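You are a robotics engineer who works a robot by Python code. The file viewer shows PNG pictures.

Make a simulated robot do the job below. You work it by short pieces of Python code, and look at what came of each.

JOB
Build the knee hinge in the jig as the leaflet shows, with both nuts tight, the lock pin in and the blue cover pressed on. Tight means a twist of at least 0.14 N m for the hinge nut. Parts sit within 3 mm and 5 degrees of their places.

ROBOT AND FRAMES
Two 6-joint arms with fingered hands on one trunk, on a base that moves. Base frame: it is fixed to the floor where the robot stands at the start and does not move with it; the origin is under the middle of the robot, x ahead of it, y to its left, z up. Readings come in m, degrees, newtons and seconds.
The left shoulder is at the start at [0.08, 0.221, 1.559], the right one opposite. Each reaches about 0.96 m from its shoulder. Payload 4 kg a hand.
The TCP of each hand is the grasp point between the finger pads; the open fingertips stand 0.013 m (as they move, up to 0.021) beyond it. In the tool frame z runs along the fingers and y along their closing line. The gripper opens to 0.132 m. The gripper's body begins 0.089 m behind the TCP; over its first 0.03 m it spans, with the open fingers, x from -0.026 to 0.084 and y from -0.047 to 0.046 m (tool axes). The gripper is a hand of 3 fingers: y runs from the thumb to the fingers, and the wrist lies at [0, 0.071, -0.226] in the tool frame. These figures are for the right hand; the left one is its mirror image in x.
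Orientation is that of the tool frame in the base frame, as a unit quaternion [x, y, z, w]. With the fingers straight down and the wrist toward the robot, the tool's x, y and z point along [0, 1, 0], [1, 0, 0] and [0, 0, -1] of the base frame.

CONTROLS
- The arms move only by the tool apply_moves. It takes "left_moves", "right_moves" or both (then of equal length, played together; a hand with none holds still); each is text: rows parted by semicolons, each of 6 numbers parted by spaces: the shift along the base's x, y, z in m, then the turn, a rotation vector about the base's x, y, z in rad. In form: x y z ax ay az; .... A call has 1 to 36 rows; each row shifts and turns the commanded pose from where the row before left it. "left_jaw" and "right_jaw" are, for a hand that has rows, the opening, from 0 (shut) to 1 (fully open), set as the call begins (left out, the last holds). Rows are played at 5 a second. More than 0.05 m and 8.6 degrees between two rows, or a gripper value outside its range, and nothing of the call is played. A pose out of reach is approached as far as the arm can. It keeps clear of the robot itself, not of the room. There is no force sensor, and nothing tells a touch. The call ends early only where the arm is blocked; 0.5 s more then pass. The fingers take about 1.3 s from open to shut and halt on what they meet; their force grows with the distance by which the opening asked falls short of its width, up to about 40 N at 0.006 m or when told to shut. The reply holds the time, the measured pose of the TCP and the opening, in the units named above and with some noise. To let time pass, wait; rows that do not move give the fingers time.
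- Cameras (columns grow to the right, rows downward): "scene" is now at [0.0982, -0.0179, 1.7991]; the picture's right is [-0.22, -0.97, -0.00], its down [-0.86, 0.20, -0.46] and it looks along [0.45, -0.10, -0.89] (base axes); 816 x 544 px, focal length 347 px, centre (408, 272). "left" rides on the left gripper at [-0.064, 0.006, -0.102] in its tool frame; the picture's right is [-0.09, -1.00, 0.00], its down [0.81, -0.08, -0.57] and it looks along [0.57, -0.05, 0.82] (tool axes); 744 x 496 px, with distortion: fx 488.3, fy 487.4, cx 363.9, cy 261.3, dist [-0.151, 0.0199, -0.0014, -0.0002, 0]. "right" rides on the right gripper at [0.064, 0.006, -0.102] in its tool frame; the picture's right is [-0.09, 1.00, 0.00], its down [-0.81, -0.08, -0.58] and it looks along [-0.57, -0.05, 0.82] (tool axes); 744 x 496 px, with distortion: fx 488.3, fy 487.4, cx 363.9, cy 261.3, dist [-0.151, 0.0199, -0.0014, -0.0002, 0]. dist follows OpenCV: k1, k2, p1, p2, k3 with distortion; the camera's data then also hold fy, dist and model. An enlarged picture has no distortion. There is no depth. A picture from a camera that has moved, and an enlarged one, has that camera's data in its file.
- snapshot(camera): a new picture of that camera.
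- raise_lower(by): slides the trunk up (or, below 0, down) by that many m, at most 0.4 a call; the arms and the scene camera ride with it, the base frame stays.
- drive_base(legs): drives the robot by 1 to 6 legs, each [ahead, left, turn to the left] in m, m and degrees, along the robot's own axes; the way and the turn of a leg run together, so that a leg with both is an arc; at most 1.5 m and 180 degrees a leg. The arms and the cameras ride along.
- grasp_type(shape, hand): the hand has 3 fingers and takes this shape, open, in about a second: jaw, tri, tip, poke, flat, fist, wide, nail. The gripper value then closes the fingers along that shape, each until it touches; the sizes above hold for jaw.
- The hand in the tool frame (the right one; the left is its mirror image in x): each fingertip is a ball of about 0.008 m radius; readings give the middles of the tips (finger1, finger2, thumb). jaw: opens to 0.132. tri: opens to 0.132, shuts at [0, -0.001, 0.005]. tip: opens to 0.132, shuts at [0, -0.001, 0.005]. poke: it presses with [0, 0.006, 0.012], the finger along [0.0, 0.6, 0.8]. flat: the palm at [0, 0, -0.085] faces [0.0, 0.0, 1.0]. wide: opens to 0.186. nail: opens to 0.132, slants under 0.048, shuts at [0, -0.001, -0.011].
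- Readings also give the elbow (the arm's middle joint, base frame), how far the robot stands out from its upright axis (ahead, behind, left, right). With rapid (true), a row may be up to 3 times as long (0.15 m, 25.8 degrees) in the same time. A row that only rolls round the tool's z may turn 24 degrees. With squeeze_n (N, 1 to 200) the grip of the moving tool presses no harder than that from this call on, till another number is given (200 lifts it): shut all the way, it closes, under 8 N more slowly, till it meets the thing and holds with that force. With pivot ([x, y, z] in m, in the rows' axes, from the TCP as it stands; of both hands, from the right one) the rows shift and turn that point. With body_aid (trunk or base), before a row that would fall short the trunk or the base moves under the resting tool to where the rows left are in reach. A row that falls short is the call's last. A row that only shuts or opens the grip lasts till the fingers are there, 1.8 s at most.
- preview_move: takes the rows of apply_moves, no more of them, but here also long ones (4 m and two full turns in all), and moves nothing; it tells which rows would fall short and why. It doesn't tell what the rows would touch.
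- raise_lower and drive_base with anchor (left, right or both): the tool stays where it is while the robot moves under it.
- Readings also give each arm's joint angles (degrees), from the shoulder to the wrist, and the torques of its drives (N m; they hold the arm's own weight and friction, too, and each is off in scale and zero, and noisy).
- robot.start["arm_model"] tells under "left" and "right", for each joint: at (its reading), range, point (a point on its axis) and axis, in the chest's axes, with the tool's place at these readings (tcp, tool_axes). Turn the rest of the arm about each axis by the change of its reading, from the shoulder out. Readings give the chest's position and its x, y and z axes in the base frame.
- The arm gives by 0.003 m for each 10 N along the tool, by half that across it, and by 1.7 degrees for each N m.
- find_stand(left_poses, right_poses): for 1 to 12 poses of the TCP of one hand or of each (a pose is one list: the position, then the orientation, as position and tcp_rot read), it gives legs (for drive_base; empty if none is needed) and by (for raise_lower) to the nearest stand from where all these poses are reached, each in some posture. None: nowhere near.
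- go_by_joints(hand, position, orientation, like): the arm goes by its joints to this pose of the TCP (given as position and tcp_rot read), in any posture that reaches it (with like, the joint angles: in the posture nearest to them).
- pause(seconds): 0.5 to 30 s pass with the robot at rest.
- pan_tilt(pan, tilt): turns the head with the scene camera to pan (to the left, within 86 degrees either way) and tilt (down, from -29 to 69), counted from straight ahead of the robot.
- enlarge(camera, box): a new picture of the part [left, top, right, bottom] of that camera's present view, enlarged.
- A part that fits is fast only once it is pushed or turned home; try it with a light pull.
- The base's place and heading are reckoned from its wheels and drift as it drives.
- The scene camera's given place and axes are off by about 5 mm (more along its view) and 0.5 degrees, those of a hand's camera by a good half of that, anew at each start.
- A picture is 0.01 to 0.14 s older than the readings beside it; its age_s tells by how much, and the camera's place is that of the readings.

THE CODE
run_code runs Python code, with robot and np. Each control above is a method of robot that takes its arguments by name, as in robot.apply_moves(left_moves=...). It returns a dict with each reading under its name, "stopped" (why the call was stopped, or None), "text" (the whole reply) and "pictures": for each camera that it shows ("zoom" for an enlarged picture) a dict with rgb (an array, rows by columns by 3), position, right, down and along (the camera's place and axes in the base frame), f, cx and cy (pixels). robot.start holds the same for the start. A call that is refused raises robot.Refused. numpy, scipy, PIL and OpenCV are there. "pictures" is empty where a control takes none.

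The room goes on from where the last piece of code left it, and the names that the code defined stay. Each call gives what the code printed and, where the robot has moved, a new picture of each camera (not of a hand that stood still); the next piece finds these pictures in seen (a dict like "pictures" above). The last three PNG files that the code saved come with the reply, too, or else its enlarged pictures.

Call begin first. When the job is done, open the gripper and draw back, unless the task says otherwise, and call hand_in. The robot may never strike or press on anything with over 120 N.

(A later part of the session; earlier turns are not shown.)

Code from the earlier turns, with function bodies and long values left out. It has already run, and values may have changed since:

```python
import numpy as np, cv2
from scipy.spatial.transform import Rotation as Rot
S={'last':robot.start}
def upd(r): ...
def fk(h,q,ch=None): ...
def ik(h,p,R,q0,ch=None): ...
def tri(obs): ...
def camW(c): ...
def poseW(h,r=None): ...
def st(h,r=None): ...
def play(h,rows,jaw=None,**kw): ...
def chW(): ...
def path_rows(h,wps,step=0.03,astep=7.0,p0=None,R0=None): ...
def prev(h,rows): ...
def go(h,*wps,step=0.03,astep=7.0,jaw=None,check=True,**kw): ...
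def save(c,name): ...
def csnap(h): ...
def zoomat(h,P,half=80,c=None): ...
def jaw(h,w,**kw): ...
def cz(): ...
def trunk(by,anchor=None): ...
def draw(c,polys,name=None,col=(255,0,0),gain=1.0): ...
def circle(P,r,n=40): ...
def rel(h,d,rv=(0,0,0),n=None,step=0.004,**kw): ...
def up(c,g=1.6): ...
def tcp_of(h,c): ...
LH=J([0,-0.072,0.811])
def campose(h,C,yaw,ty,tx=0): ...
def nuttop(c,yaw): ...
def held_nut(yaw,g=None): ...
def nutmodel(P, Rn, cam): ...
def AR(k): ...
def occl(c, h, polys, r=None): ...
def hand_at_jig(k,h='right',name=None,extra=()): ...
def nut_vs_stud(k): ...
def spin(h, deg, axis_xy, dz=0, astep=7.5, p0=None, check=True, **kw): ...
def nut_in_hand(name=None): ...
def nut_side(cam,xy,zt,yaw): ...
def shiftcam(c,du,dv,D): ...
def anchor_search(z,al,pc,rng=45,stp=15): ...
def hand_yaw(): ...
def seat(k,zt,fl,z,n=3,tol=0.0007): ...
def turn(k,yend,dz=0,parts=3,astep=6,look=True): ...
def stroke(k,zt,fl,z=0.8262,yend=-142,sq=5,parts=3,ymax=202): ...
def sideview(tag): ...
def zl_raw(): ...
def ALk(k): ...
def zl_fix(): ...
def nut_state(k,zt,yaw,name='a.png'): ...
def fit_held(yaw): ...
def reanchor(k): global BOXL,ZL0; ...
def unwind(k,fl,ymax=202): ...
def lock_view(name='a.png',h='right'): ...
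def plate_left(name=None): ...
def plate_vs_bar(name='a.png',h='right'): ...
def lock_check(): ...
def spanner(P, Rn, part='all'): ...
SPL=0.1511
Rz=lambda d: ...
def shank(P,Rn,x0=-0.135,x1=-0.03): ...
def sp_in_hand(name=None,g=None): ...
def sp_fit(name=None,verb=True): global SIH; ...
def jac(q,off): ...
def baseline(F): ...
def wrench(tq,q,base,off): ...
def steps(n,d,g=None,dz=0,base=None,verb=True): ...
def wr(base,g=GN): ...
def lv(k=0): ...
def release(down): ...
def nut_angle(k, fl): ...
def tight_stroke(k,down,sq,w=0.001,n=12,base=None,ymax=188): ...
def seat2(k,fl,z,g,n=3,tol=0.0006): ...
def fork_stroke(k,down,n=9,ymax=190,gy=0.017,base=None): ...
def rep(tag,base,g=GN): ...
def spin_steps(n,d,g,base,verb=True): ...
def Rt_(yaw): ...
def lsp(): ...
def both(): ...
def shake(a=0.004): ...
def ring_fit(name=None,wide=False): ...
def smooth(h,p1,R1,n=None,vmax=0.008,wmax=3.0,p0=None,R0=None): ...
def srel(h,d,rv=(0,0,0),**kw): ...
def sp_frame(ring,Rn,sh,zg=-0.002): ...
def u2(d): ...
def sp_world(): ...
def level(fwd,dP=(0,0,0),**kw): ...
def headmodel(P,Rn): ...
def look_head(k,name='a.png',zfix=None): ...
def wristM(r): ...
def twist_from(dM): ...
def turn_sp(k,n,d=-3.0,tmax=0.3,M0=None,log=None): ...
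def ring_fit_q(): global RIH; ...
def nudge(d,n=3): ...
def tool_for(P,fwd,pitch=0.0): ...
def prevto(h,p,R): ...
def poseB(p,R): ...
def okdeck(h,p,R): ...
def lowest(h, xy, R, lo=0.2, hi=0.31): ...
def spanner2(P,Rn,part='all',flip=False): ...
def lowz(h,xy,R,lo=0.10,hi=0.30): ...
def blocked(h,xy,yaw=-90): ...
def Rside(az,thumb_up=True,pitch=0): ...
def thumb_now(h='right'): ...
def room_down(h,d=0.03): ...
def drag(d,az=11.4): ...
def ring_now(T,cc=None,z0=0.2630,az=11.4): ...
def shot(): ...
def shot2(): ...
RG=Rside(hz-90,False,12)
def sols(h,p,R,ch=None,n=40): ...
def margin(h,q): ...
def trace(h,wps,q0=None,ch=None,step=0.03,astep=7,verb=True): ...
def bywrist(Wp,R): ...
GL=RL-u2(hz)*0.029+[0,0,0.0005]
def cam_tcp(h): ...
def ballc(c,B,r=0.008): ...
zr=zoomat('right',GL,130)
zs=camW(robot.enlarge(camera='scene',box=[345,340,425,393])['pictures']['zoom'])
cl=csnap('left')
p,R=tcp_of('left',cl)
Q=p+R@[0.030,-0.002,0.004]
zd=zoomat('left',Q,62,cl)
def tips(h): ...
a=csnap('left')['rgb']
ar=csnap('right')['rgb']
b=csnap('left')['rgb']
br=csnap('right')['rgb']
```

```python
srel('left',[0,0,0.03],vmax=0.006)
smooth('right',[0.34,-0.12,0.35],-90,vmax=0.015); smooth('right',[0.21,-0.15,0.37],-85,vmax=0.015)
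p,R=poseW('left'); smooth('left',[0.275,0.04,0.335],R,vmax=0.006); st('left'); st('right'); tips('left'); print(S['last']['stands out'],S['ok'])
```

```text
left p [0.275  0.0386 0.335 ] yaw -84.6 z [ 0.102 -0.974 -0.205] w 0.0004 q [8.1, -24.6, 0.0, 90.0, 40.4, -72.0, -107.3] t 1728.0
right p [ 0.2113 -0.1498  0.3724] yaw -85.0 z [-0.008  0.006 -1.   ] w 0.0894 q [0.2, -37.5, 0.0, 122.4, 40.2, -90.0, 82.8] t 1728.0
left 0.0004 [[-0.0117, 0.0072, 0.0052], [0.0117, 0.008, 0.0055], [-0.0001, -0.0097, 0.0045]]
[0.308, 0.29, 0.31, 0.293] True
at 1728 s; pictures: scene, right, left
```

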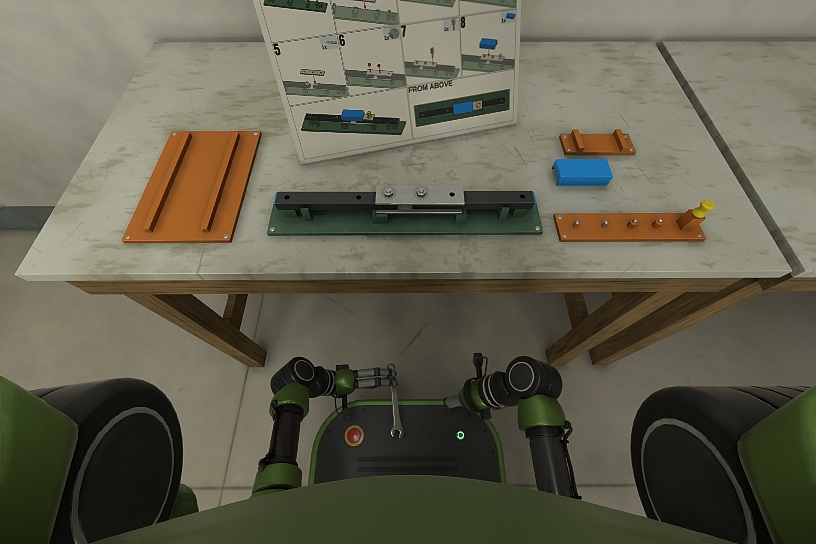

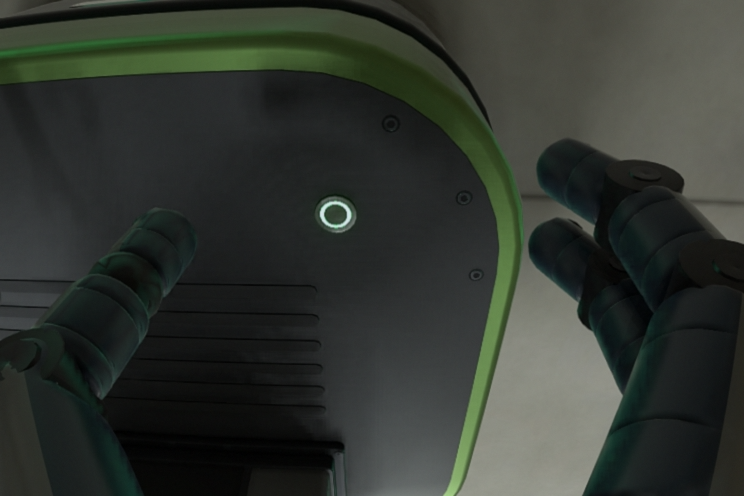

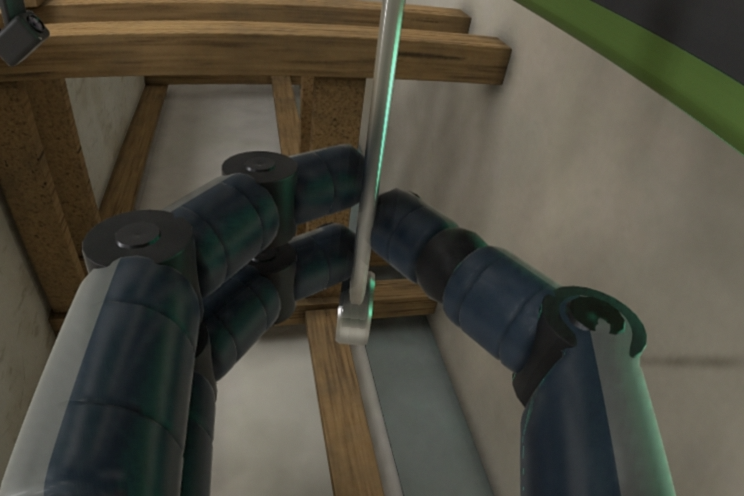

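```python
sc=lambda box:camW(robot.enlarge(camera='scene',box=box)['pictures']['zoom'])
Lf=sc([390,10,540,110]); Lf2=sc([290,75,530,165]); Hg=sc([350,160,500,260]); Pn_=sc([650,180,740,240]); Cv=sc([540,130,630,190])
save(Lf,'a.png'); save(np.vstack([Lf2['rgb'],Hg['rgb']]) if Lf2['rgb'].shape[1]==Hg['rgb'].shape[1] else Hg['rgb'],'b.png'); save(np.vstack([Pn_['rgb'],Cv['rgb']]),'c.png')
SCL=camW(robot.snapshot(camera='scene')['pictures']['scene'])
```

```text
at 1728 s; pictures: a.png, b.png, c.png
```

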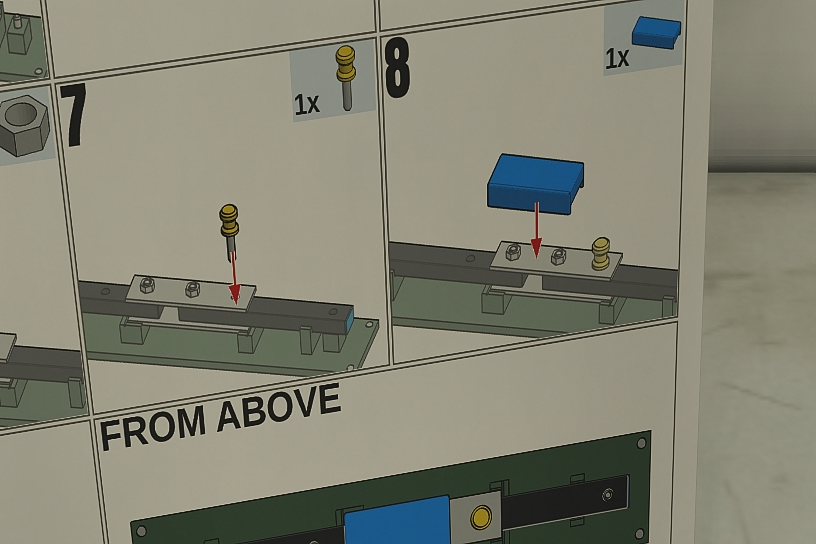

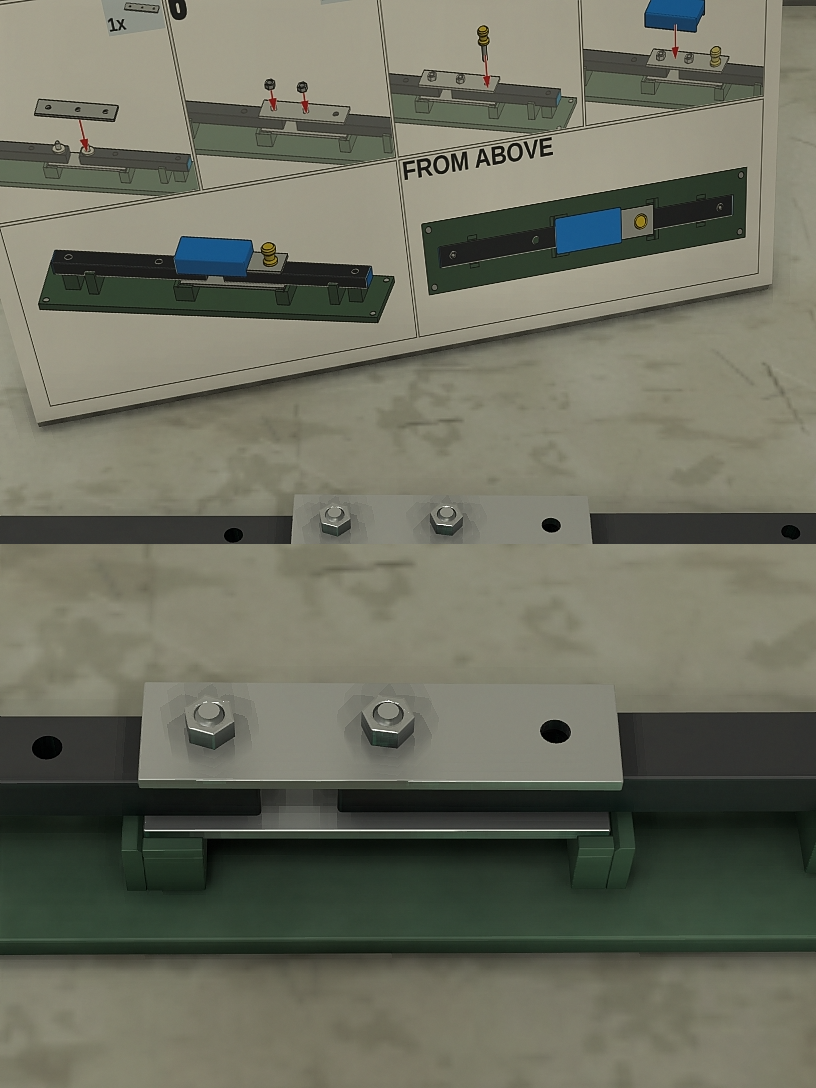

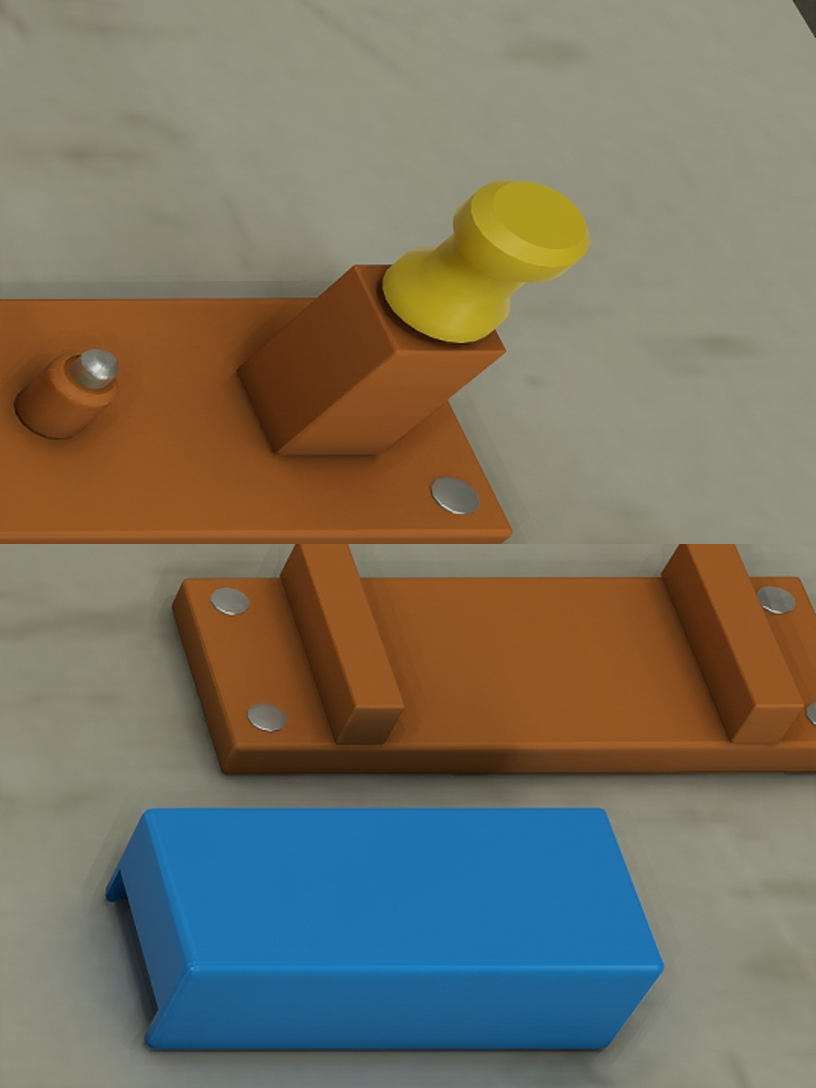

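```python
trunk(0.28); tips('left'); print(S['ok'],cz(),S['last']['stands out'])
trunk(1.535-cz()); tips('left'); print(S['ok'],cz(),S['last']['stands out']); st('left'); st('right'); print(S['last']['robot x, y, heading'])
SCH=camW(robot.snapshot(camera='scene')['pictures']['scene'])
print('leaflet BL',tri([(SCL,301,164),(SCH,349,294)]),'BR',tri([(SCL,517,124),(SCH,471,264)]))
print('leaflet 8',tri([(SCL,488,43),(SCH,455,224)]))
```

```text
left 0.0004 [[-0.0117, 0.0072, 0.0052], [0.0117, 0.008, 0.0055], [-0.0001, -0.0097, 0.0045]]
True 1.2646 [0.307, 0.29, 0.31, 0.293]
left 0.0004 [[-0.0117, 0.0072, 0.0052], [0.0117, 0.008, 0.0055], [-0.0001, -0.0097, 0.0045]]
True 1.5352 [0.308, 0.29, 0.31, 0.293]
left p [0.2755 0.0403 0.886 ] yaw -85.0 z [ 0.101 -0.974 -0.205] w 0.0004 q [8.2, -24.7, 0.0, 90.1, 40.4, -72.0, -107.3] t 1735.7
right p [ 0.2103 -0.1489  0.921 ] yaw -85.0 z [-0.008  0.006 -1.   ] w 0.0894 q [0.0, -37.6, 0.0, 122.5, 40.3, -89.8, 83.0] t 1735.7
[0.1723, 0.0072, -21.7]
leaflet BL (array([0.5498, 0.1847, 0.7791]), [0.8, 0.8]) BR (array([ 0.6621, -0.2117,  0.7699]), [0.26, 0.26])
leaflet 8 (array([ 0.755 , -0.1498,  0.8673]), [3.1, 3.1])
at 1736 s; pictures: scene, right, left
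```

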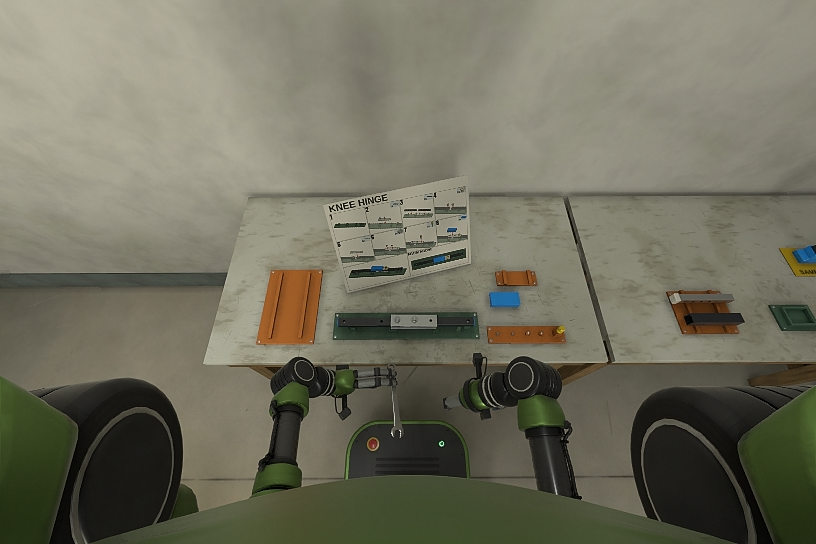

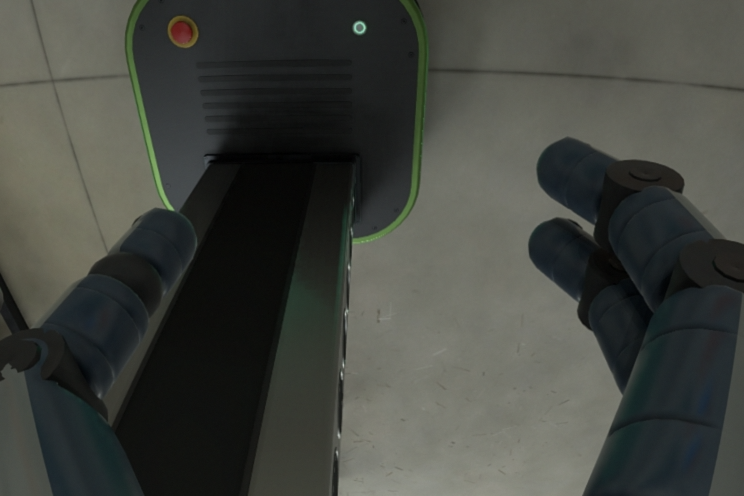

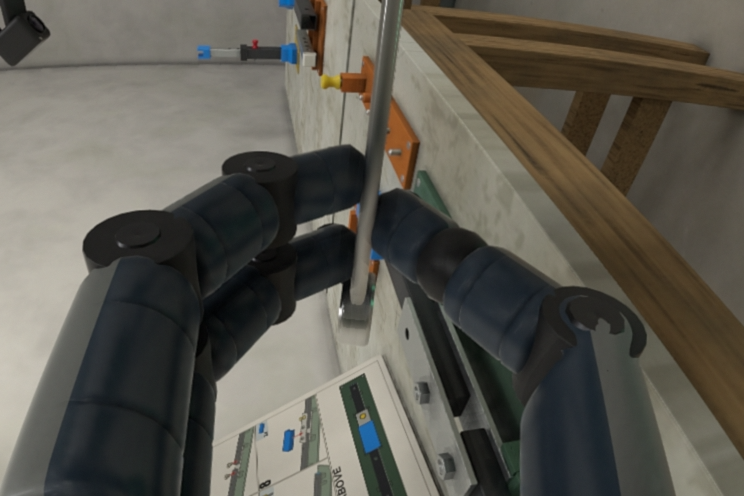

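```python
import linecache
SL=(np.array([0.030-SPL,0,0.004]),np.c_[[-1,0,0],[0,0,-1],[0,-1,0]].astype(float))   # open-end centre and frame (x to the open end, z = text side) in the left tool
print(np.linalg.det(SL[1]))
def hand_poses(COMp,fwd,roll,pitch=0):
    Rs=Rz(fwd)@Rot.from_euler('y',pitch,degrees=True).as_matrix()@Rot.from_euler('x',roll,degrees=True).as_matrix(); Ps=np.array(COMp)+Rs@[0.0707,0,0]
    RL_=Rs@SL[1].T; pL=Ps-RL_@SL[0]; RR_=Rs@np.diag([1,-1,-1.]); pR=np.array(COMp)+RR_@[0,0,0.003]
    return (pL,RL_),(pR,RR_)
res=[]
for chz in (1.535,1.42):
  ch=(np.array([0.002,0,chz]),np.eye(3))
  for C in ([0.47,0.0,0.93],[0.47,0.06,0.93]):
    for fwd in (-30,0,30):
      for roll in (35,55):
        (pL,RL_),(pR,RR_)=hand_poses(C,fwd,roll); o=[]
        for h,p,R,sd in (('left',pL,RL_,[[0,10,0,80,40,-70,90],[0,10,0,80,90,-70,60]]),('right',pR,RR_,[[0,10,0,80,0,-70,90]])):
            best=None
            for s in sd:
                q,e=ik(h,p,R,s,ch)
                if e<3e-4 and (best is None or margin(h,q)>best[0]): best=(round(margin(h,q)),q.round(0).tolist(),fk(h,q,ch)[2][-2].round(2).tolist())
            o.append(best)
        print(chz,C,fwd,roll,'zL',RL_[:,2].round(2),o)
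```

```text
1.0
1.535 [0.47, 0.0, 0.93] -30 35 zL [-0.41 -0.71 -0.57] [None, (55, [-11.0, -10.0, 0.0, 92.0, 78.0, -48.0, 92.0], [0.38, -0.16, 1.07])]
1.535 [0.47, 0.0, 0.93] -30 55 zL [-0.29 -0.5  -0.82] [(4, [-4.0, 12.0, 0.0, 68.0, 69.0, -111.0, 72.0], [0.52, 0.19, 1.08]), (54, [-5.0, -9.0, 0.0, 78.0, 110.0, -60.0, 62.0], [0.36, -0.19, 1.0])]
1.535 [0.47, 0.0, 0.93] 0 35 zL [ 0.   -0.82 -0.57] [(22, [1.0, -1.0, 0.0, 70.0, 94.0, -93.0, 70.0], [0.42, 0.23, 1.0]), (32, [-5.0, 3.0, 0.0, 77.0, 76.0, -83.0, 82.0], [0.47, -0.19, 1.07])]
1.535 [0.47, 0.0, 0.93] 0 55 zL [ 0.   -0.57 -0.82] [(32, [-6.0, -5.0, 0.0, 87.0, 76.0, -83.0, 84.0], [0.42, 0.19, 1.08]), (22, [1.0, 8.0, 0.0, 58.0, 94.0, -93.0, 67.0], [0.47, -0.22, 1.0])]
1.535 [0.47, 0.0, 0.93] 30 35 zL [ 0.41 -0.71 -0.57] [(50, [-12.0, -16.0, 0.0, 84.0, 114.0, -54.0, 59.0], [0.31, 0.17, 1.0]), (8, [-7.0, 21.0, 0.0, 54.0, 69.0, -107.0, 68.0], [0.56, -0.16, 1.07])]
1.535 [0.47, 0.0, 0.93] 30 55 zL [ 0.29 -0.5  -0.82] [(49, [-18.0, -16.0, 0.0, 98.0, 77.0, -41.0, 95.0], [0.33, 0.14, 1.08]), None]
1.535 [0.47, 0.06, 0.93] -30 35 zL [-0.41 -0.71 -0.57] [None, (58, [-22.0, -8.0, 0.0, 89.0, 76.0, -38.0, 96.0], [0.38, -0.1, 1.07])]
1.535 [0.47, 0.06, 0.93] -30 55 zL [-0.29 -0.5  -0.82] [None, (47, [-17.0, -8.0, 0.0, 76.0, 117.0, -50.0, 57.0], [0.36, -0.13, 1.0])]
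1.535 [0.47, 0.06, 0.93] 0 35 zL [ 0.   -0.82 -0.57] [(13, [11.0, 0.0, 0.0, 69.0, 91.0, -102.0, 70.0], [0.42, 0.29, 1.0]), (40, [-13.0, 5.0, 0.0, 75.0, 77.0, -75.0, 84.0], [0.47, -0.13, 1.07])]
1.535 [0.47, 0.06, 0.93] 0 55 zL [ 0.   -0.57 -0.82] [(23, [5.0, -5.0, 0.0, 87.0, 74.0, -92.0, 82.0], [0.42, 0.25, 1.08]), (30, [-8.0, 9.0, 0.0, 57.0, 98.0, -85.0, 66.0], [0.47, -0.16, 1.0])]
1.535 [0.47, 0.06, 0.93] 30 35 zL [ 0.41 -0.71 -0.57] [(48, [3.0, -17.0, 0.0, 85.0, 106.0, -67.0, 64.0], [0.31, 0.23, 1.0]), (14, [-14.0, 23.0, 0.0, 51.0, 71.0, -101.0, 70.0], [0.56, -0.1, 1.07])]
1.535 [0.47, 0.06, 0.93] 30 55 zL [ 0.29 -0.5  -0.82] [(48, [-5.0, -18.0, 0.0, 99.0, 78.0, -54.0, 90.0], [0.33, 0.2, 1.08]), None]
1.42 [0.47, 0.0, 0.93] -30 35 zL [-0.41 -0.71 -0.57] [None, (35, [-11.0, -12.0, 0.0, 112.0, 63.0, -55.0, 115.0], [0.38, -0.16, 1.07])]
1.42 [0.47, 0.0, 0.93] -30 55 zL [-0.29 -0.5  -0.82] [None, (44, [-5.0, -15.0, 0.0, 103.0, 97.0, -55.0, 84.0], [0.36, -0.19, 1.0])]
1.42 [0.47, 0.0, 0.93] 0 35 zL [ 0.   -0.82 -0.57] [(24, [1.0, -6.0, 0.0, 96.0, 95.0, -91.0, 90.0], [0.42, 0.23, 1.0]), (27, [-5.0, 2.0, 0.0, 99.0, 74.0, -88.0, 101.0], [0.47, -0.19, 1.07])]
1.42 [0.47, 0.0, 0.93] 0 55 zL [ 0.   -0.57 -0.82] [(27, [-6.0, -6.0, 0.0, 108.0, 74.0, -88.0, 103.0], [0.42, 0.19, 1.08]), (24, [1.0, 2.0, 0.0, 86.0, 95.0, -91.0, 88.0], [0.47, -0.22, 1.0])]
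1.42 [0.47, 0.0, 0.93] 30 35 zL [ 0.41 -0.71 -0.57] [(38, [-12.0, -21.0, 0.0, 109.0, 99.0, -48.0, 82.0], [0.31, 0.17, 1.0]), (1, [-7.0, 17.0, 0.0, 80.0, 76.0, -114.0, 90.0], [0.56, -0.16, 1.07])]
1.42 [0.47, 0.0, 0.93] 30 55 zL [ 0.29 -0.5  -0.82] [(29, [-18.0, -18.0, 0.0, 118.0, 59.0, -49.0, 120.0], [0.33, 0.14, 1.08]), None]
1.42 [0.47, 0.06, 0.93] -30 35 zL [-0.41 -0.71 -0.57] [None, (37, [-22.0, -9.0, 0.0, 110.0, 57.0, -46.0, 122.0], [0.38, -0.1, 1.07])]
1.42 [0.47, 0.06, 0.93] -30 55 zL [-0.29 -0.5  -0.82] [None, (45, [-17.0, -13.0, 0.0, 102.0, 99.0, -43.0, 82.0], [0.36, -0.13, 1.0])]
1.42 [0.47, 0.06, 0.93] 0 35 zL [ 0.   -0.82 -0.57] [(14, [11.0, -5.0, 0.0, 95.0, 95.0, -101.0, 91.0], [0.42, 0.29, 1.0]), (35, [-13.0, 3.0, 0.0, 97.0, 73.0, -80.0, 104.0], [0.47, -0.13, 1.07])]
1.42 [0.47, 0.06, 0.93] 0 55 zL [ 0.   -0.57 -0.82] [(18, [4.0, -6.0, 0.0, 108.0, 76.0, -97.0, 101.0], [0.42, 0.25, 1.08]), (33, [-8.0, 2.0, 0.0, 86.0, 95.0, -82.0, 88.0], [0.47, -0.16, 1.0])]
1.42 [0.47, 0.06, 0.93] 30 35 zL [ 0.41 -0.71 -0.57] [(38, [2.0, -22.0, 0.0, 109.0, 97.0, -63.0, 84.0], [0.31, 0.23, 1.0]), (8, [-14.0, 18.0, 0.0, 77.0, 76.0, -107.0, 91.0], [0.56, -0.1, 1.07])]
1.42 [0.47, 0.06, 0.93] 30 55 zL [ 0.29 -0.5  -0.82] [(27, [-5.0, -20.0, 0.0, 120.0, 66.0, -60.0, 112.0], [0.33, 0.2, 1.08]), (4, [-10.0, 22.0, 0.0, 59.0, 92.0, -111.0, 83.0], [0.58, -0.13, 1.0])]
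at 1736 s; pictures: none, as the robot has not moved
```

```python
(pL,RLh),(pR,RRh)=hand_poses([0.47,0.0,0.90],8,30); print(pL,pR)
rz=lambda R,d:R@Rz(d)
R0_=rz(RLh,180); P_=np.array([0.40,0.10,1.02])
for s in (1,-1):
    wps=[([0.30,0.06,0.95],poseW('left')[1]),(P_,R0_),(P_,rz(R0_,90*s)),(P_,RLh)]
    rows=path_rows('left',wps,step=0.02,astep=7.5); print(s,len(rows),prev('left',rows)[1][:160], (rz(R0_,90*s))[:,1].round(2))
    o=trace('left',wps,step=0.05,astep=20,verb=False); print([(q.round(0).tolist(),round(e,4)) for q,e,_ in o])
```

```text
[ 0.4196 -0.0036  0.902 ] [0.4698 0.0015 0.8974]
1 35 left hand would fall short: row 23, 24, 25, 26, 27, 28, 29, 30, 31, 32, 33, 34, 35 (row 23: joint 6 at its end (1 is at the shoulder); short by 0.001 m and 7.0  [-0.99 -0.14  0.  ]
[([10.0, -25.0, 0.0, 96.0, 39.0, -78.0, -105.0], np.float64(0.0)), ([12.0, -25.0, 0.0, 102.0, 38.0, -84.0, -103.0], np.float64(0.0)), ([11.0, -22.0, 0.0, 107.0, 32.0, -89.0, -95.0], np.float64(0.0)), ([9.0, -17.0, 0.0, 111.0, 26.0, -94.0, -89.0], np.float64(0.0)), ([7.0, -12.0, 0.0, 114.0, 20.0, -101.0, -85.0], np.float64(0.0)), ([7.0, -16.0, 0.0, 116.0, 21.0, -88.0, -99.0], np.float64(0.0)), ([8.0, -19.0, 0.0, 117.0, 25.0, -76.0, -115.0], np.float64(0.0)), ([10.0, -21.0, 0.0, 117.0, 33.0, -65.0, -135.0], np.float64(0.0)), ([13.0, -23.0, 0.0, 115.0, 46.0, -57.0, -159.0], np.float64(0.0)), ([10.0, -23.0, 0.0, 116.0, 52.0, -54.0, -172.0], np.float64(0.0325)), ([-1.0, -24.0, 0.0, 121.0, 45.0, -46.0, -172.0], np.float64(0.0968)), ([-19.0, -31.0, 0.0, 124.0, 31.0, -21.0, -172.0], np.float64(0.1522)), ([21.0, -16.0, 0.0, 99.0, -85.0, 81.0, -67.0], np.float64(0.0)), ([21.0, -13.0, 0.0, 95.0, -82.0, 92.0, -82.0], np.float64(0.0)), ([20.0, -10.0, 0.0, 91.0, -82.0, 103.0, -96.0], np.float64(0.0))]
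-1 35 left hand would fall short: row 15, 16, 17, 18, 19, 20, 21, 22, 23, 24, 25, 26, 27, 28, 29, 30, 31, 32, 33, 34, 35 (row 15: joint 5 at its end (1 is at the shou [0.99 0.14 0.  ]
[([10.0, -25.0, 0.0, 96.0, 39.0, -78.0, -105.0], np.float64(0.0)), ([12.0, -25.0, 0.0, 102.0, 38.0, -84.0, -103.0], np.float64(0.0)), ([11.0, -22.0, 0.0, 107.0, 32.0, -89.0, -95.0], np.float64(0.0)), ([9.0, -17.0, 0.0, 111.0, 26.0, -94.0, -89.0], np.float64(0.0)), ([7.0, -12.0, 0.0, 114.0, 20.0, -101.0, -85.0], np.float64(0.0)), ([7.0, -9.0, 0.0, 110.0, 23.0, -112.0, -71.0], np.float64(0.0)), ([8.0, -8.0, 0.0, 106.0, 28.0, -115.0, -56.0], np.float64(0.0263)), ([7.0, -9.0, 0.0, 101.0, 37.0, -115.0, -40.0], np.float64(0.0573)), ([6.0, -9.0, 0.0, 99.0, 47.0, -115.0, -21.0], np.float64(0.0781)), ([6.0, -9.0, 0.0, 97.0, 59.0, -115.0, -0.0], np.float64(0.0859)), ([7.0, -8.0, 0.0, 96.0, 72.0, -115.0, 20.0], np.float64(0.0795)), ([10.0, -7.0, 0.0, 94.0, 82.0, -115.0, 39.0], np.float64(0.0601)), ([15.0, -7.0, 0.0, 91.0, 90.0, -115.0, 55.0], np.float64(0.0303)), ([19.0, -7.0, 0.0, 89.0, 96.0, -113.0, 69.0], np.float64(0.0)), ([20.0, -10.0, 0.0, 91.0, 98.0, -103.0, 84.0], np.float64(0.0))]
at 1736 s; pictures: scene
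```

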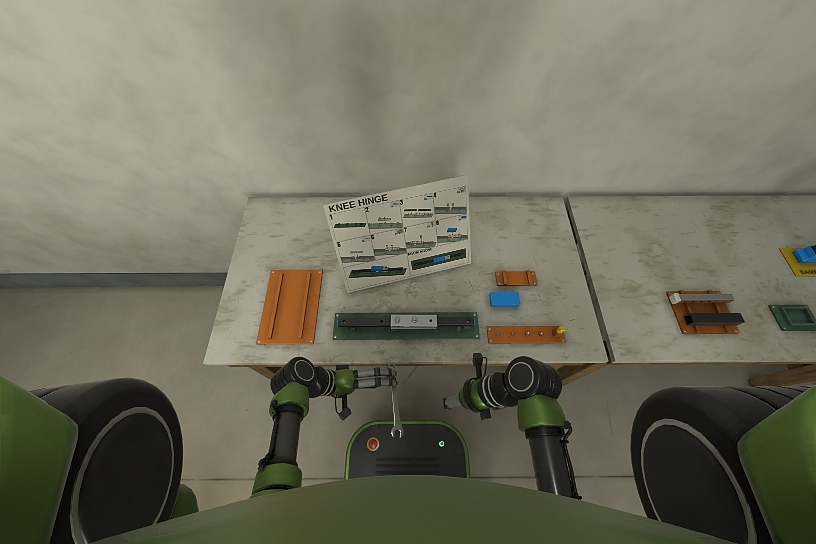

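```python
def jpath(h,qs,dq=5.0):
    ch=chW(); q0=np.array(S['last'][h+'_joint angles'],float); P=[q0]
    for q in qs:
        q=np.array(q,float); n=int(np.ceil(np.abs(q-P[-1]).max()/dq)); a=P[-1]; P+=[a+(q-a)*(i+1)/n for i in range(n)]
    F=[fk(h,q,ch) for q in P]; rows=[np.r_[b[0]-a[0],Rot.from_matrix(b[1]@a[1].T).as_rotvec()] for a,b in zip(F,F[1:])]
    return rows,F
PARK=(np.array([0.40,0.17,0.97]),RLh)
qT,e=ik('left',PARK[0],PARK[1],[10,-5,0,80,94,-95,70],chW()); print(qT.round(0),e)
qT2,e=ik('left',pL+[0,0.04,0.05],RLh,[10,-5,0,80,94,-95,70],chW()); print(qT2.round(0),e)
rows,F=jpath('left',[[8,-22,0,100,42,-76,-100],[8,-10,0,100,62,-85,-15],qT2],dq=5.5)
for p,R,pts in F[::3]: print(p.round(3),'head',(p+R@SL[0]).round(3),'z',R[:,2].round(2))
print(len(rows),prev('left',rows[:36])[1][:200], max(np.degrees(np.linalg.norm(r[3:])) for r in rows))
```

```text
[  32.   -2.    0.   75.   93. -115.   76.] 0.0005615881788795044
[  8.  -5.   0.  75.  99. -93.  70.] 3.5552865942699725e-13
[0.272 0.041 0.887] head [0.152 0.024 0.885] z [ 0.1  -0.97 -0.2 ]
[0.358 0.045 0.968] head [0.241 0.013 0.964] z [ 0.23 -0.96 -0.13]
[0.4   0.049 0.991] head [ 0.292 -0.003  1.01 ] z [ 0.4  -0.91 -0.07]
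[0.439 0.057 1.011] head [ 0.347 -0.009  1.054] z [ 0.54 -0.84 -0.05]
[0.472 0.067 1.026] head [ 0.401 -0.005  1.092] z [ 0.65 -0.76 -0.06]
[0.501 0.076 1.037] head [0.454 0.006 1.123] z [ 0.73 -0.67 -0.11]
[0.523 0.084 1.045] head [0.502 0.021 1.146] z [ 0.77 -0.61 -0.18]
[0.517 0.082 1.015] head [0.536 0.039 1.127] z [ 0.75 -0.58 -0.31]
[0.504 0.076 0.987] head [0.559 0.054 1.092] z [ 0.67 -0.59 -0.44]
[0.483 0.065 0.965] head [0.57  0.063 1.049] z [ 0.54 -0.65 -0.54]
[0.457 0.053 0.952] head [0.567 0.063 1.003] z [ 0.37 -0.73 -0.57]
[0.429 0.04  0.95 ] head [0.549 0.054 0.961] z [ 0.18 -0.83 -0.53]
34 every row is in reach
left fingertips at the last pose, as now bent (base frame): [[0.59, -0.117, 0.942], [0.566, -0.112, 0.942], [0.576, -0.121, 0.956]] 7.08967772271679
at 1736 s; pictures: scene
```

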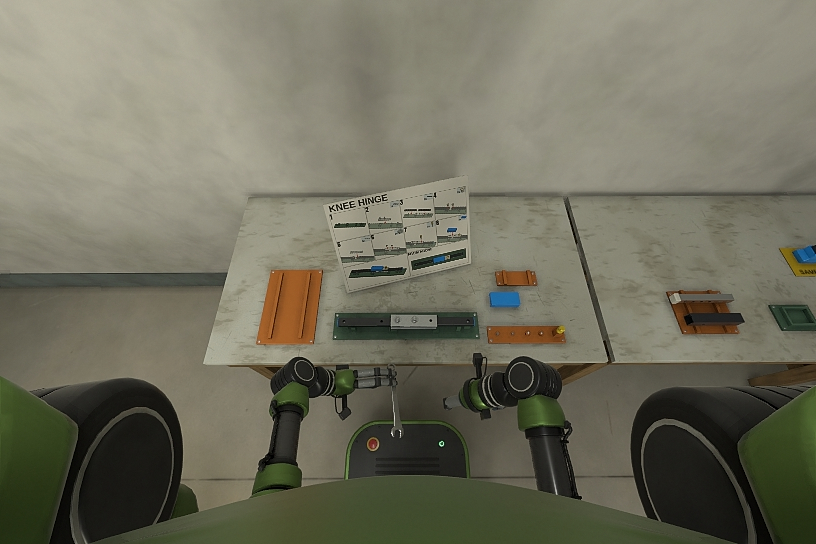

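```python
rows,F=jpath('left',[[12,-12,0,92,42,-76,-100],[38,-8,0,92,42,-76,-100]],dq=2.5); print(F[-1][0],len(rows)); ok,t=prev('left',rows); print(t[:150])
if ok: play('left',rows); tips('left')
go('right',([0.36,-0.20,0.90],-60),([0.42,-0.16,0.85],-20),([0.42,-0.16,0.84],40),([0.42,-0.14,0.88],100),([0.44,-0.08,0.92],170)); st('right')
```

```text
[0.4838 0.2688 0.9821] 17
every row is in reach
left fingertips at the last pose, as now bent (base frame): [[0.712, 0.07, 0.985], [0.734, 0.077, 0.989], [0.725, 0.078, 0.972]]
left 0.0004 [[-0.0117, 0.0072, 0.0052], [0.0117, 0.008, 0.0055], [-0.0001, -0.0097, 0.0045]]
NOT MOVED (from row 0): right hand would fall short: row 9, 10, 12, 13, 14, 15, 16, 17, 18, 19, 20, 21, 22, 23, 24, 25, 26, 27, 28, 29, 30, 31, 32, 33, 34, 35, 36 (row 9: joint 5 at its end (1 is at the shoulder); short by 0.013 m and 7.0 degrees; another posture of the arm reaches the last pose; with body_aid the robot looks for a place from which the rows are in reach)
right fingertips at the last pose, as now bent (base frame): [[0.499, -0.209, 0.899], [0.52, -0.196, 0.899], [0.564, -0.295, 0.9]]
right p [ 0.2102 -0.1478  0.9216] yaw -85.0 z [-0.01   0.006 -1.   ] w 0.0894 q [0.0, -37.6, 0.0, 122.6, 40.3, -89.9, 83.1] t 1739.7
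at 1740 s; pictures: scene, left
```

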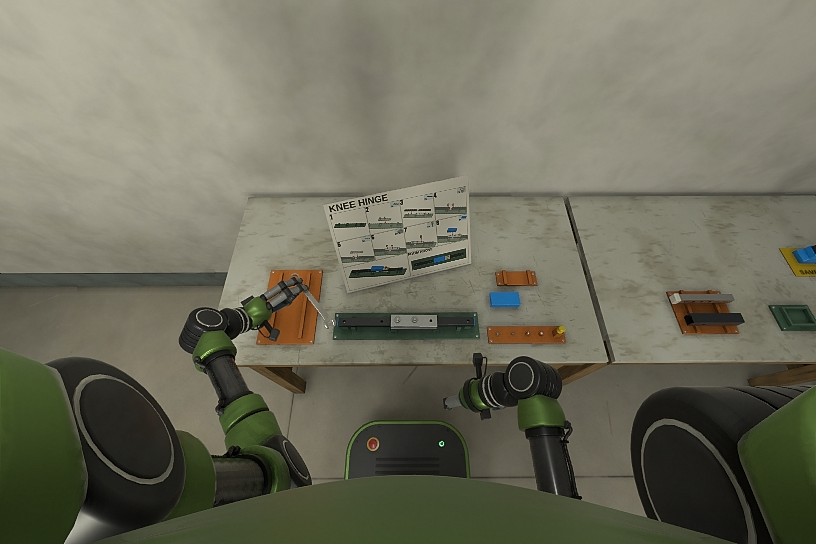

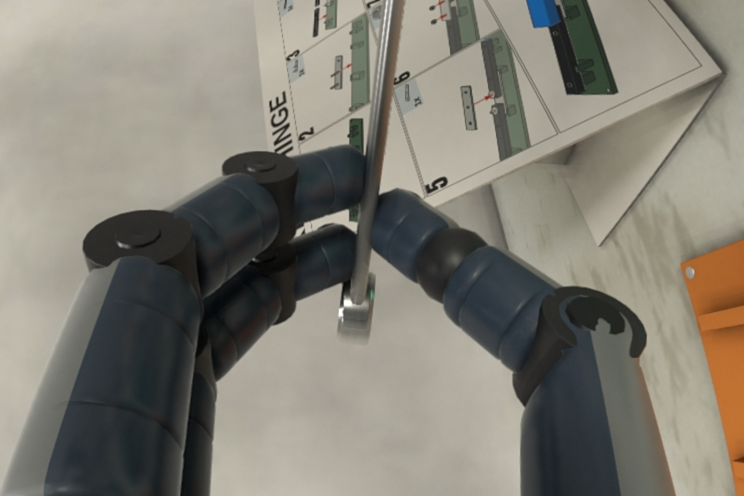

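```python
def jgo(h,qs,dq=6.0,zmin=0.87,verb=True):
    rows,F=jpath(h,qs,dq); zs_=[f[0][2] for f in F]
    if verb: print('rows',len(rows),'min z %.3f'%min(zs_),'max X %.3f'%max(f[0][0] for f in F),'Y',round(min(f[0][1] for f in F),3),round(max(f[0][1] for f in F),3))
    if min(zs_[1:])<zmin: print('too low'); S['ok']=False; return
    # split rows that are too long
    R2=[]
    for r in rows:
        k=int(np.ceil(max(np.linalg.norm(r[:3])/0.035,np.degrees(np.linalg.norm(r[3:]))/8.3))); R2+=[r/k]*k
    for i in range(0,len(R2),36):
        ok,t=prev(h,R2[i:i+36])
        if not ok: print('NOT MOVED',i,t[:250]); S['ok']=False; return
        play(h,R2[i:i+36])
        if not S['ok']: return
P_,R_=campose('right',LH+[0,0,0.17],180,18); qq=sols('right',P_,R_,n=12); print(P_,[q.round(0) for q in qq])
qT=[q for q in qq if q[5]<0 and q[6]<0][0]
jgo('right',[[-5,-15,0,100,35,-85,70],[-8,-8,0,95,0,-85,0],qT]); st('right')
if S['ok']: z,top=lock_check()
```

```text
[ 0.4639 -0.04    0.8628] [array([-39.,   5.,   0.,  77., 139.,  63.,  45.]), array([ -39.,    5.,    0.,   77.,  -41.,  -63., -135.])]
rows 39 min z 0.850 max X 0.505 Y -0.165 -0.031
too low
right p [ 0.2102 -0.1478  0.9216] yaw -85.0 z [-0.01   0.006 -1.   ] w 0.0894 q [0.0, -37.6, 0.0, 122.6, 40.3, -89.9, 83.1] t 1739.7
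at 1740 s; pictures: none, as the robot has not moved
```

```python
qT,e=ik('right',P_+[0,0,0.06],R_,qT,chW())
jgo('right',[[-5,-15,0,105,35,-85,70],[-8,-8,0,100,0,-85,0],qT]); st('right')
if S['ok']: z,top=lock_check()
```

```text
rows 40 min z 0.898 max X 0.524 Y -0.162 -0.024
right p [ 0.4648 -0.0422  0.9247] yaw -179.9 z [-0.005 -0.312 -0.95 ] w 0.0894 q [-38.6, 2.9, 0.0, 89.7, -38.1, -71.3, -142.6] t 1750.5
top hole [ 0.456  -0.0698  0.811 ] 0.56 cam [0.0008 0.0001 0.1686]
at 1753 s; pictures: scene, right, a.png
```

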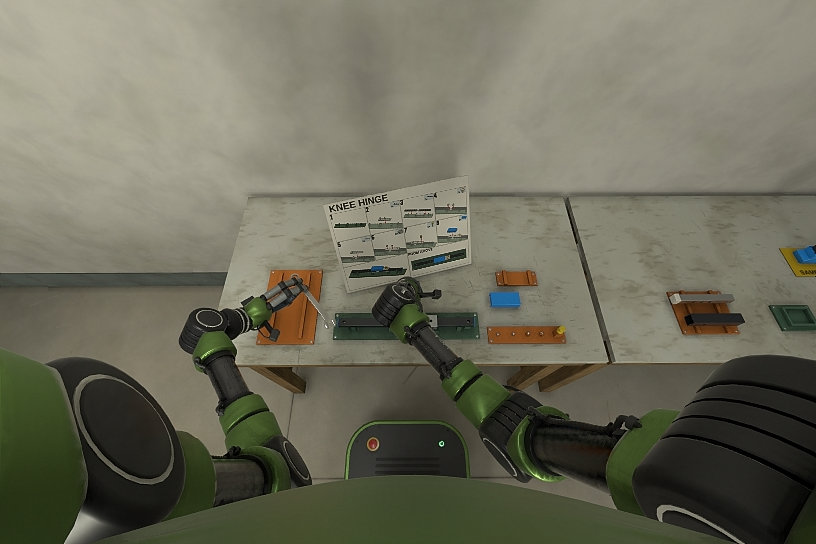

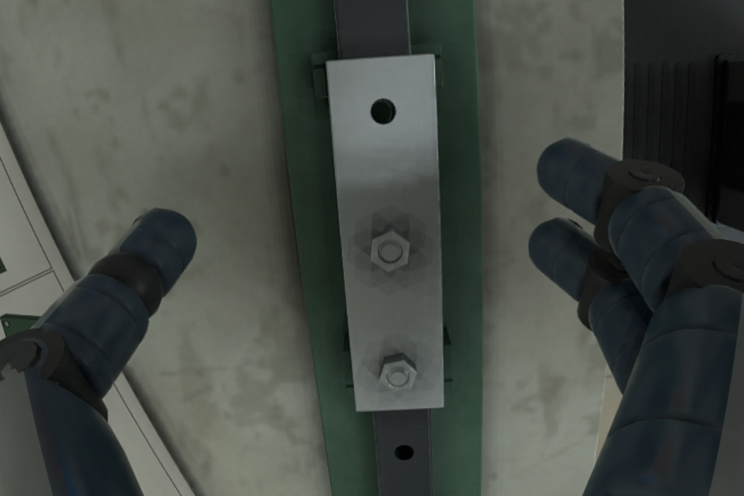

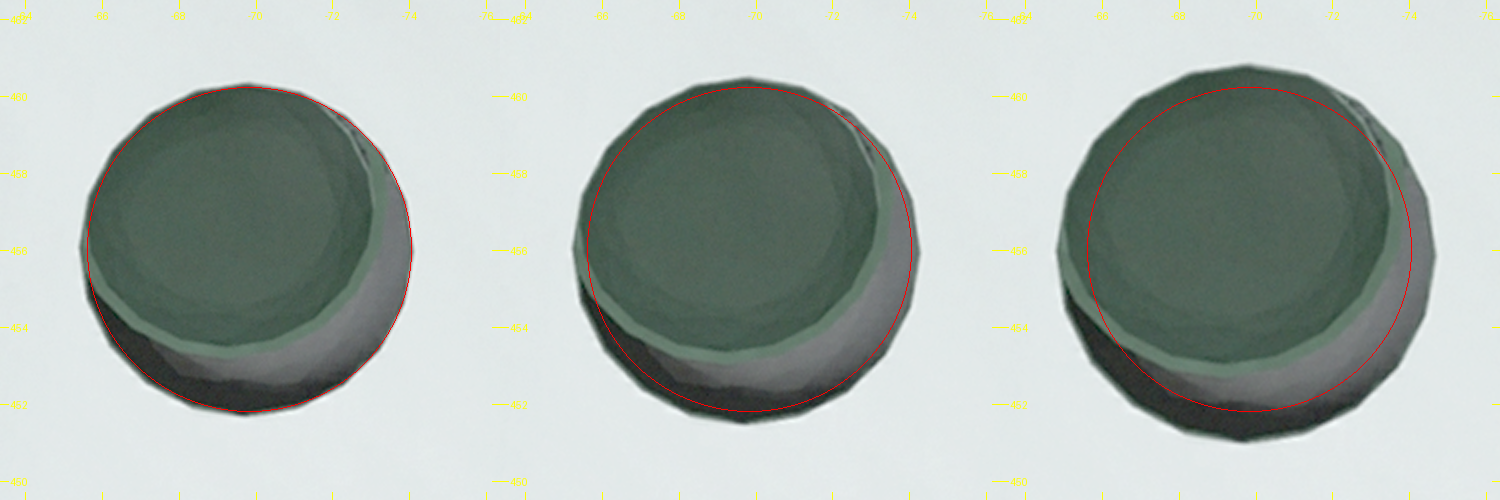

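```python
jaw('right',0.05,squeeze_n=30)
go('right',([0.456,-0.054,0.85],180),step=0.01); p,R,c=hand_at_jig(1); print(p)
rel('right',[0.4565-p[0],-0.058-p[1],0],n=3); rel('right',[0,0,0.8148-p[2]],step=0.004); d=plate_vs_bar(); p,R,c=hand_at_jig(1); print(p); tips('right')
```

```text
cam fix mm [-0.88 -0.22 -0.62] deg [-0.04 -0.16 -0.16] 332 0.71
[ 0.4575 -0.0546  0.8488]
hole - bar mm -1.34, by edges -1.32, plate yaw -0.76 1.0 1.0 0.98 48
 cam fix mm [ 0.49  0.08 -0.24] deg [ 0.02 -0.16 -0.37] 272 0.72
[ 0.4564 -0.0575  0.8153]
right 0.0494 [[0.0119, 0.0327, 0.0041], [-0.0127, 0.0332, 0.0041], [0.0004, -0.034, 0.0037]]
at 1760 s; pictures: scene, right, a.png
```

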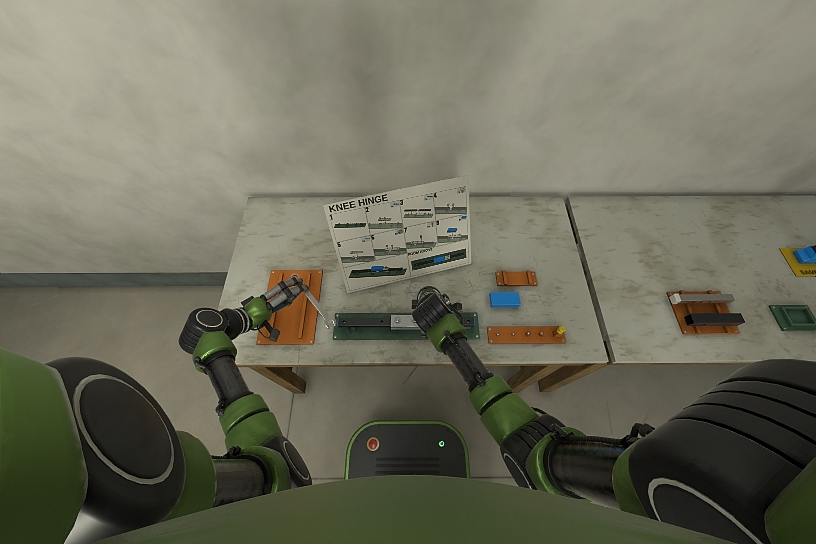

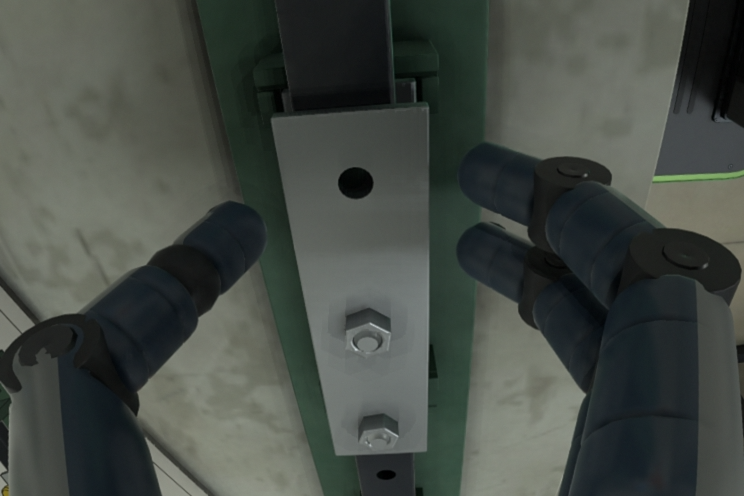

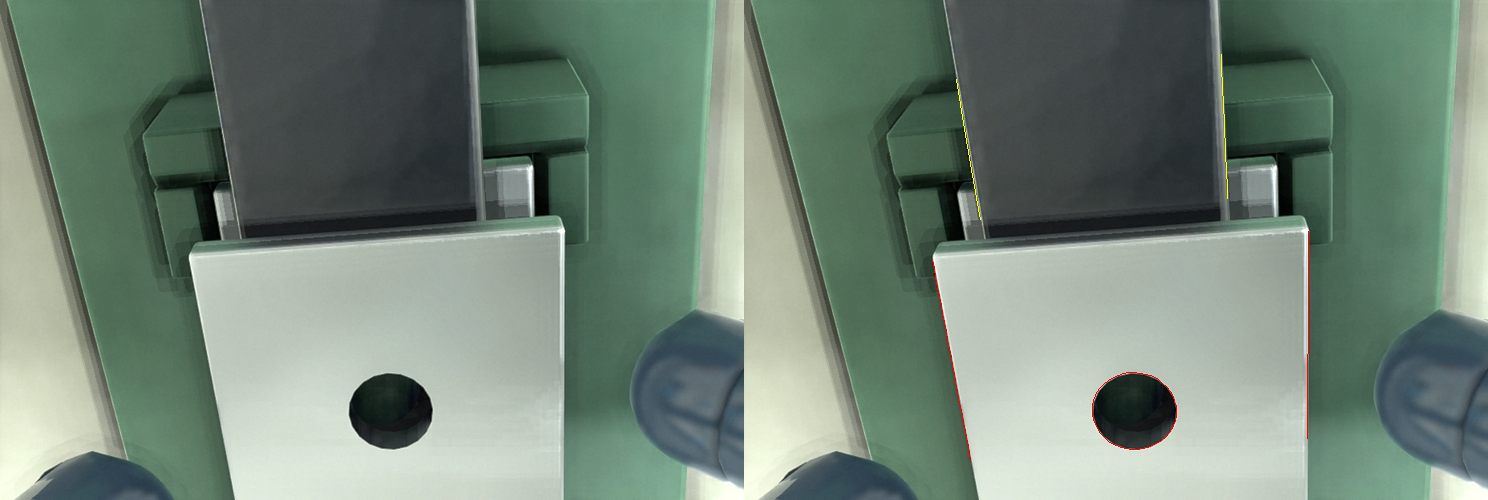

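```python
rel('right',[0.0055,0,0],n=6); d=plate_vs_bar(); tips('right')
for i in range(8):
    if d>-0.00045: break
    rel('right',[0.0006 if d<-0.0010 else 0.0003,0,0],n=3); d=plate_vs_bar(); tips('right'); print(poseW('right')[0].round(4),S['last']['right_joint torques'])
```

```text
hole - bar mm -1.39, by edges -1.36, plate yaw -0.82 1.0 0.88 0.98 48
right 0.0494 [[0.0119, 0.0327, 0.0041], [-0.0127, 0.0332, 0.0041], [0.0004, -0.034, 0.0037]]
hole - bar mm -1.39, by edges -1.37, plate yaw -0.82 1.0 0.88 1.0 48
right 0.0494 [[0.0119, 0.0327, 0.0041], [-0.0127, 0.0332, 0.0041], [0.0004, -0.034, 0.0037]]
[ 0.4606 -0.0589  0.8148] [-0.74, 7.64, -0.5, 8.35, -0.09, 0.16, 0.07]
hole - bar mm -1.44, by edges -1.39, plate yaw -0.89 1.0 0.85 1.0 48
right 0.0494 [[0.0119, 0.0327, 0.0041], [-0.0127, 0.0332, 0.0041], [0.0004, -0.034, 0.0037]]
[ 0.4618 -0.0591  0.8141] [-0.68, 7.55, -0.45, 8.26, -0.13, 0.11, 0.09]
hole - bar mm -1.37, by edges -1.35, plate yaw -0.95 1.0 0.88 0.96 48
right 0.0497 [[0.0119, 0.0327, 0.0041], [-0.0127, 0.0332, 0.0041], [0.0004, -0.034, 0.0037]]
[ 0.4627 -0.0579  0.814 ] [-1.47, 7.64, -0.37, 8.67, -0.19, 0.15, 0.14]
hole - bar mm -1.32, by edges -1.34, plate yaw -0.85 1.0 0.77 0.96 48
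right 0.0499 [[0.0122, 0.0341, 0.0047], [-0.0127, 0.0332, 0.0041], [0.0004, -0.034, 0.0037]]
[ 0.4648 -0.0576  0.8157] [-0.49, 8.84, -0.57, 8.63, -0.23, 0.27, 0.06]
hole - bar mm -1.29, by edges -1.31, plate yaw -0.86 1.0 0.79 0.94 48
right 0.0507 [[0.0118, 0.0333, 0.0048], [-0.0127, 0.0332, 0.0041], [0.0004, -0.034, 0.0037]]
[ 0.4647 -0.0576  0.8156] [-0.27, 8.88, -0.42, 8.94, -0.22, 0.28, 0.09]
hole - bar mm -1.22, by edges -1.20, plate yaw -0.67 1.0 0.81 0.98 48
right 0.0497 [[0.0118, 0.0331, 0.0054], [-0.0122, 0.033, 0.0059], [0.0004, -0.034, 0.0037]]
[ 0.465  -0.06    0.8153] [-0.38, 9.08, -0.49, 8.96, -0.37, 0.39, 0.04]
hole - bar mm -0.97, by edges -1.00, plate yaw -0.45 1.0 0.85 0.98 48
right 0.0496 [[0.0125, 0.0331, 0.0061], [-0.0122, 0.0324, 0.0046], [0.0004, -0.034, 0.0037]]
[ 0.4659 -0.057   0.814 ] [-0.53, 8.4, -0.7, 8.5, -0.15, 0.25, 0.07]
hole - bar mm -0.89, by edges -0.93, plate yaw -0.33 1.0 0.96 1.0 48
right 0.0503 [[0.012, 0.0334, 0.0056], [-0.0122, 0.0324, 0.0046], [0.0004, -0.034, 0.0037]]
[ 0.4658 -0.0571  0.8139] [-0.6, 8.37, -0.54, 8.75, -0.16, 0.28, 0.08]
at 1773 s; pictures: scene, right, a.png
```

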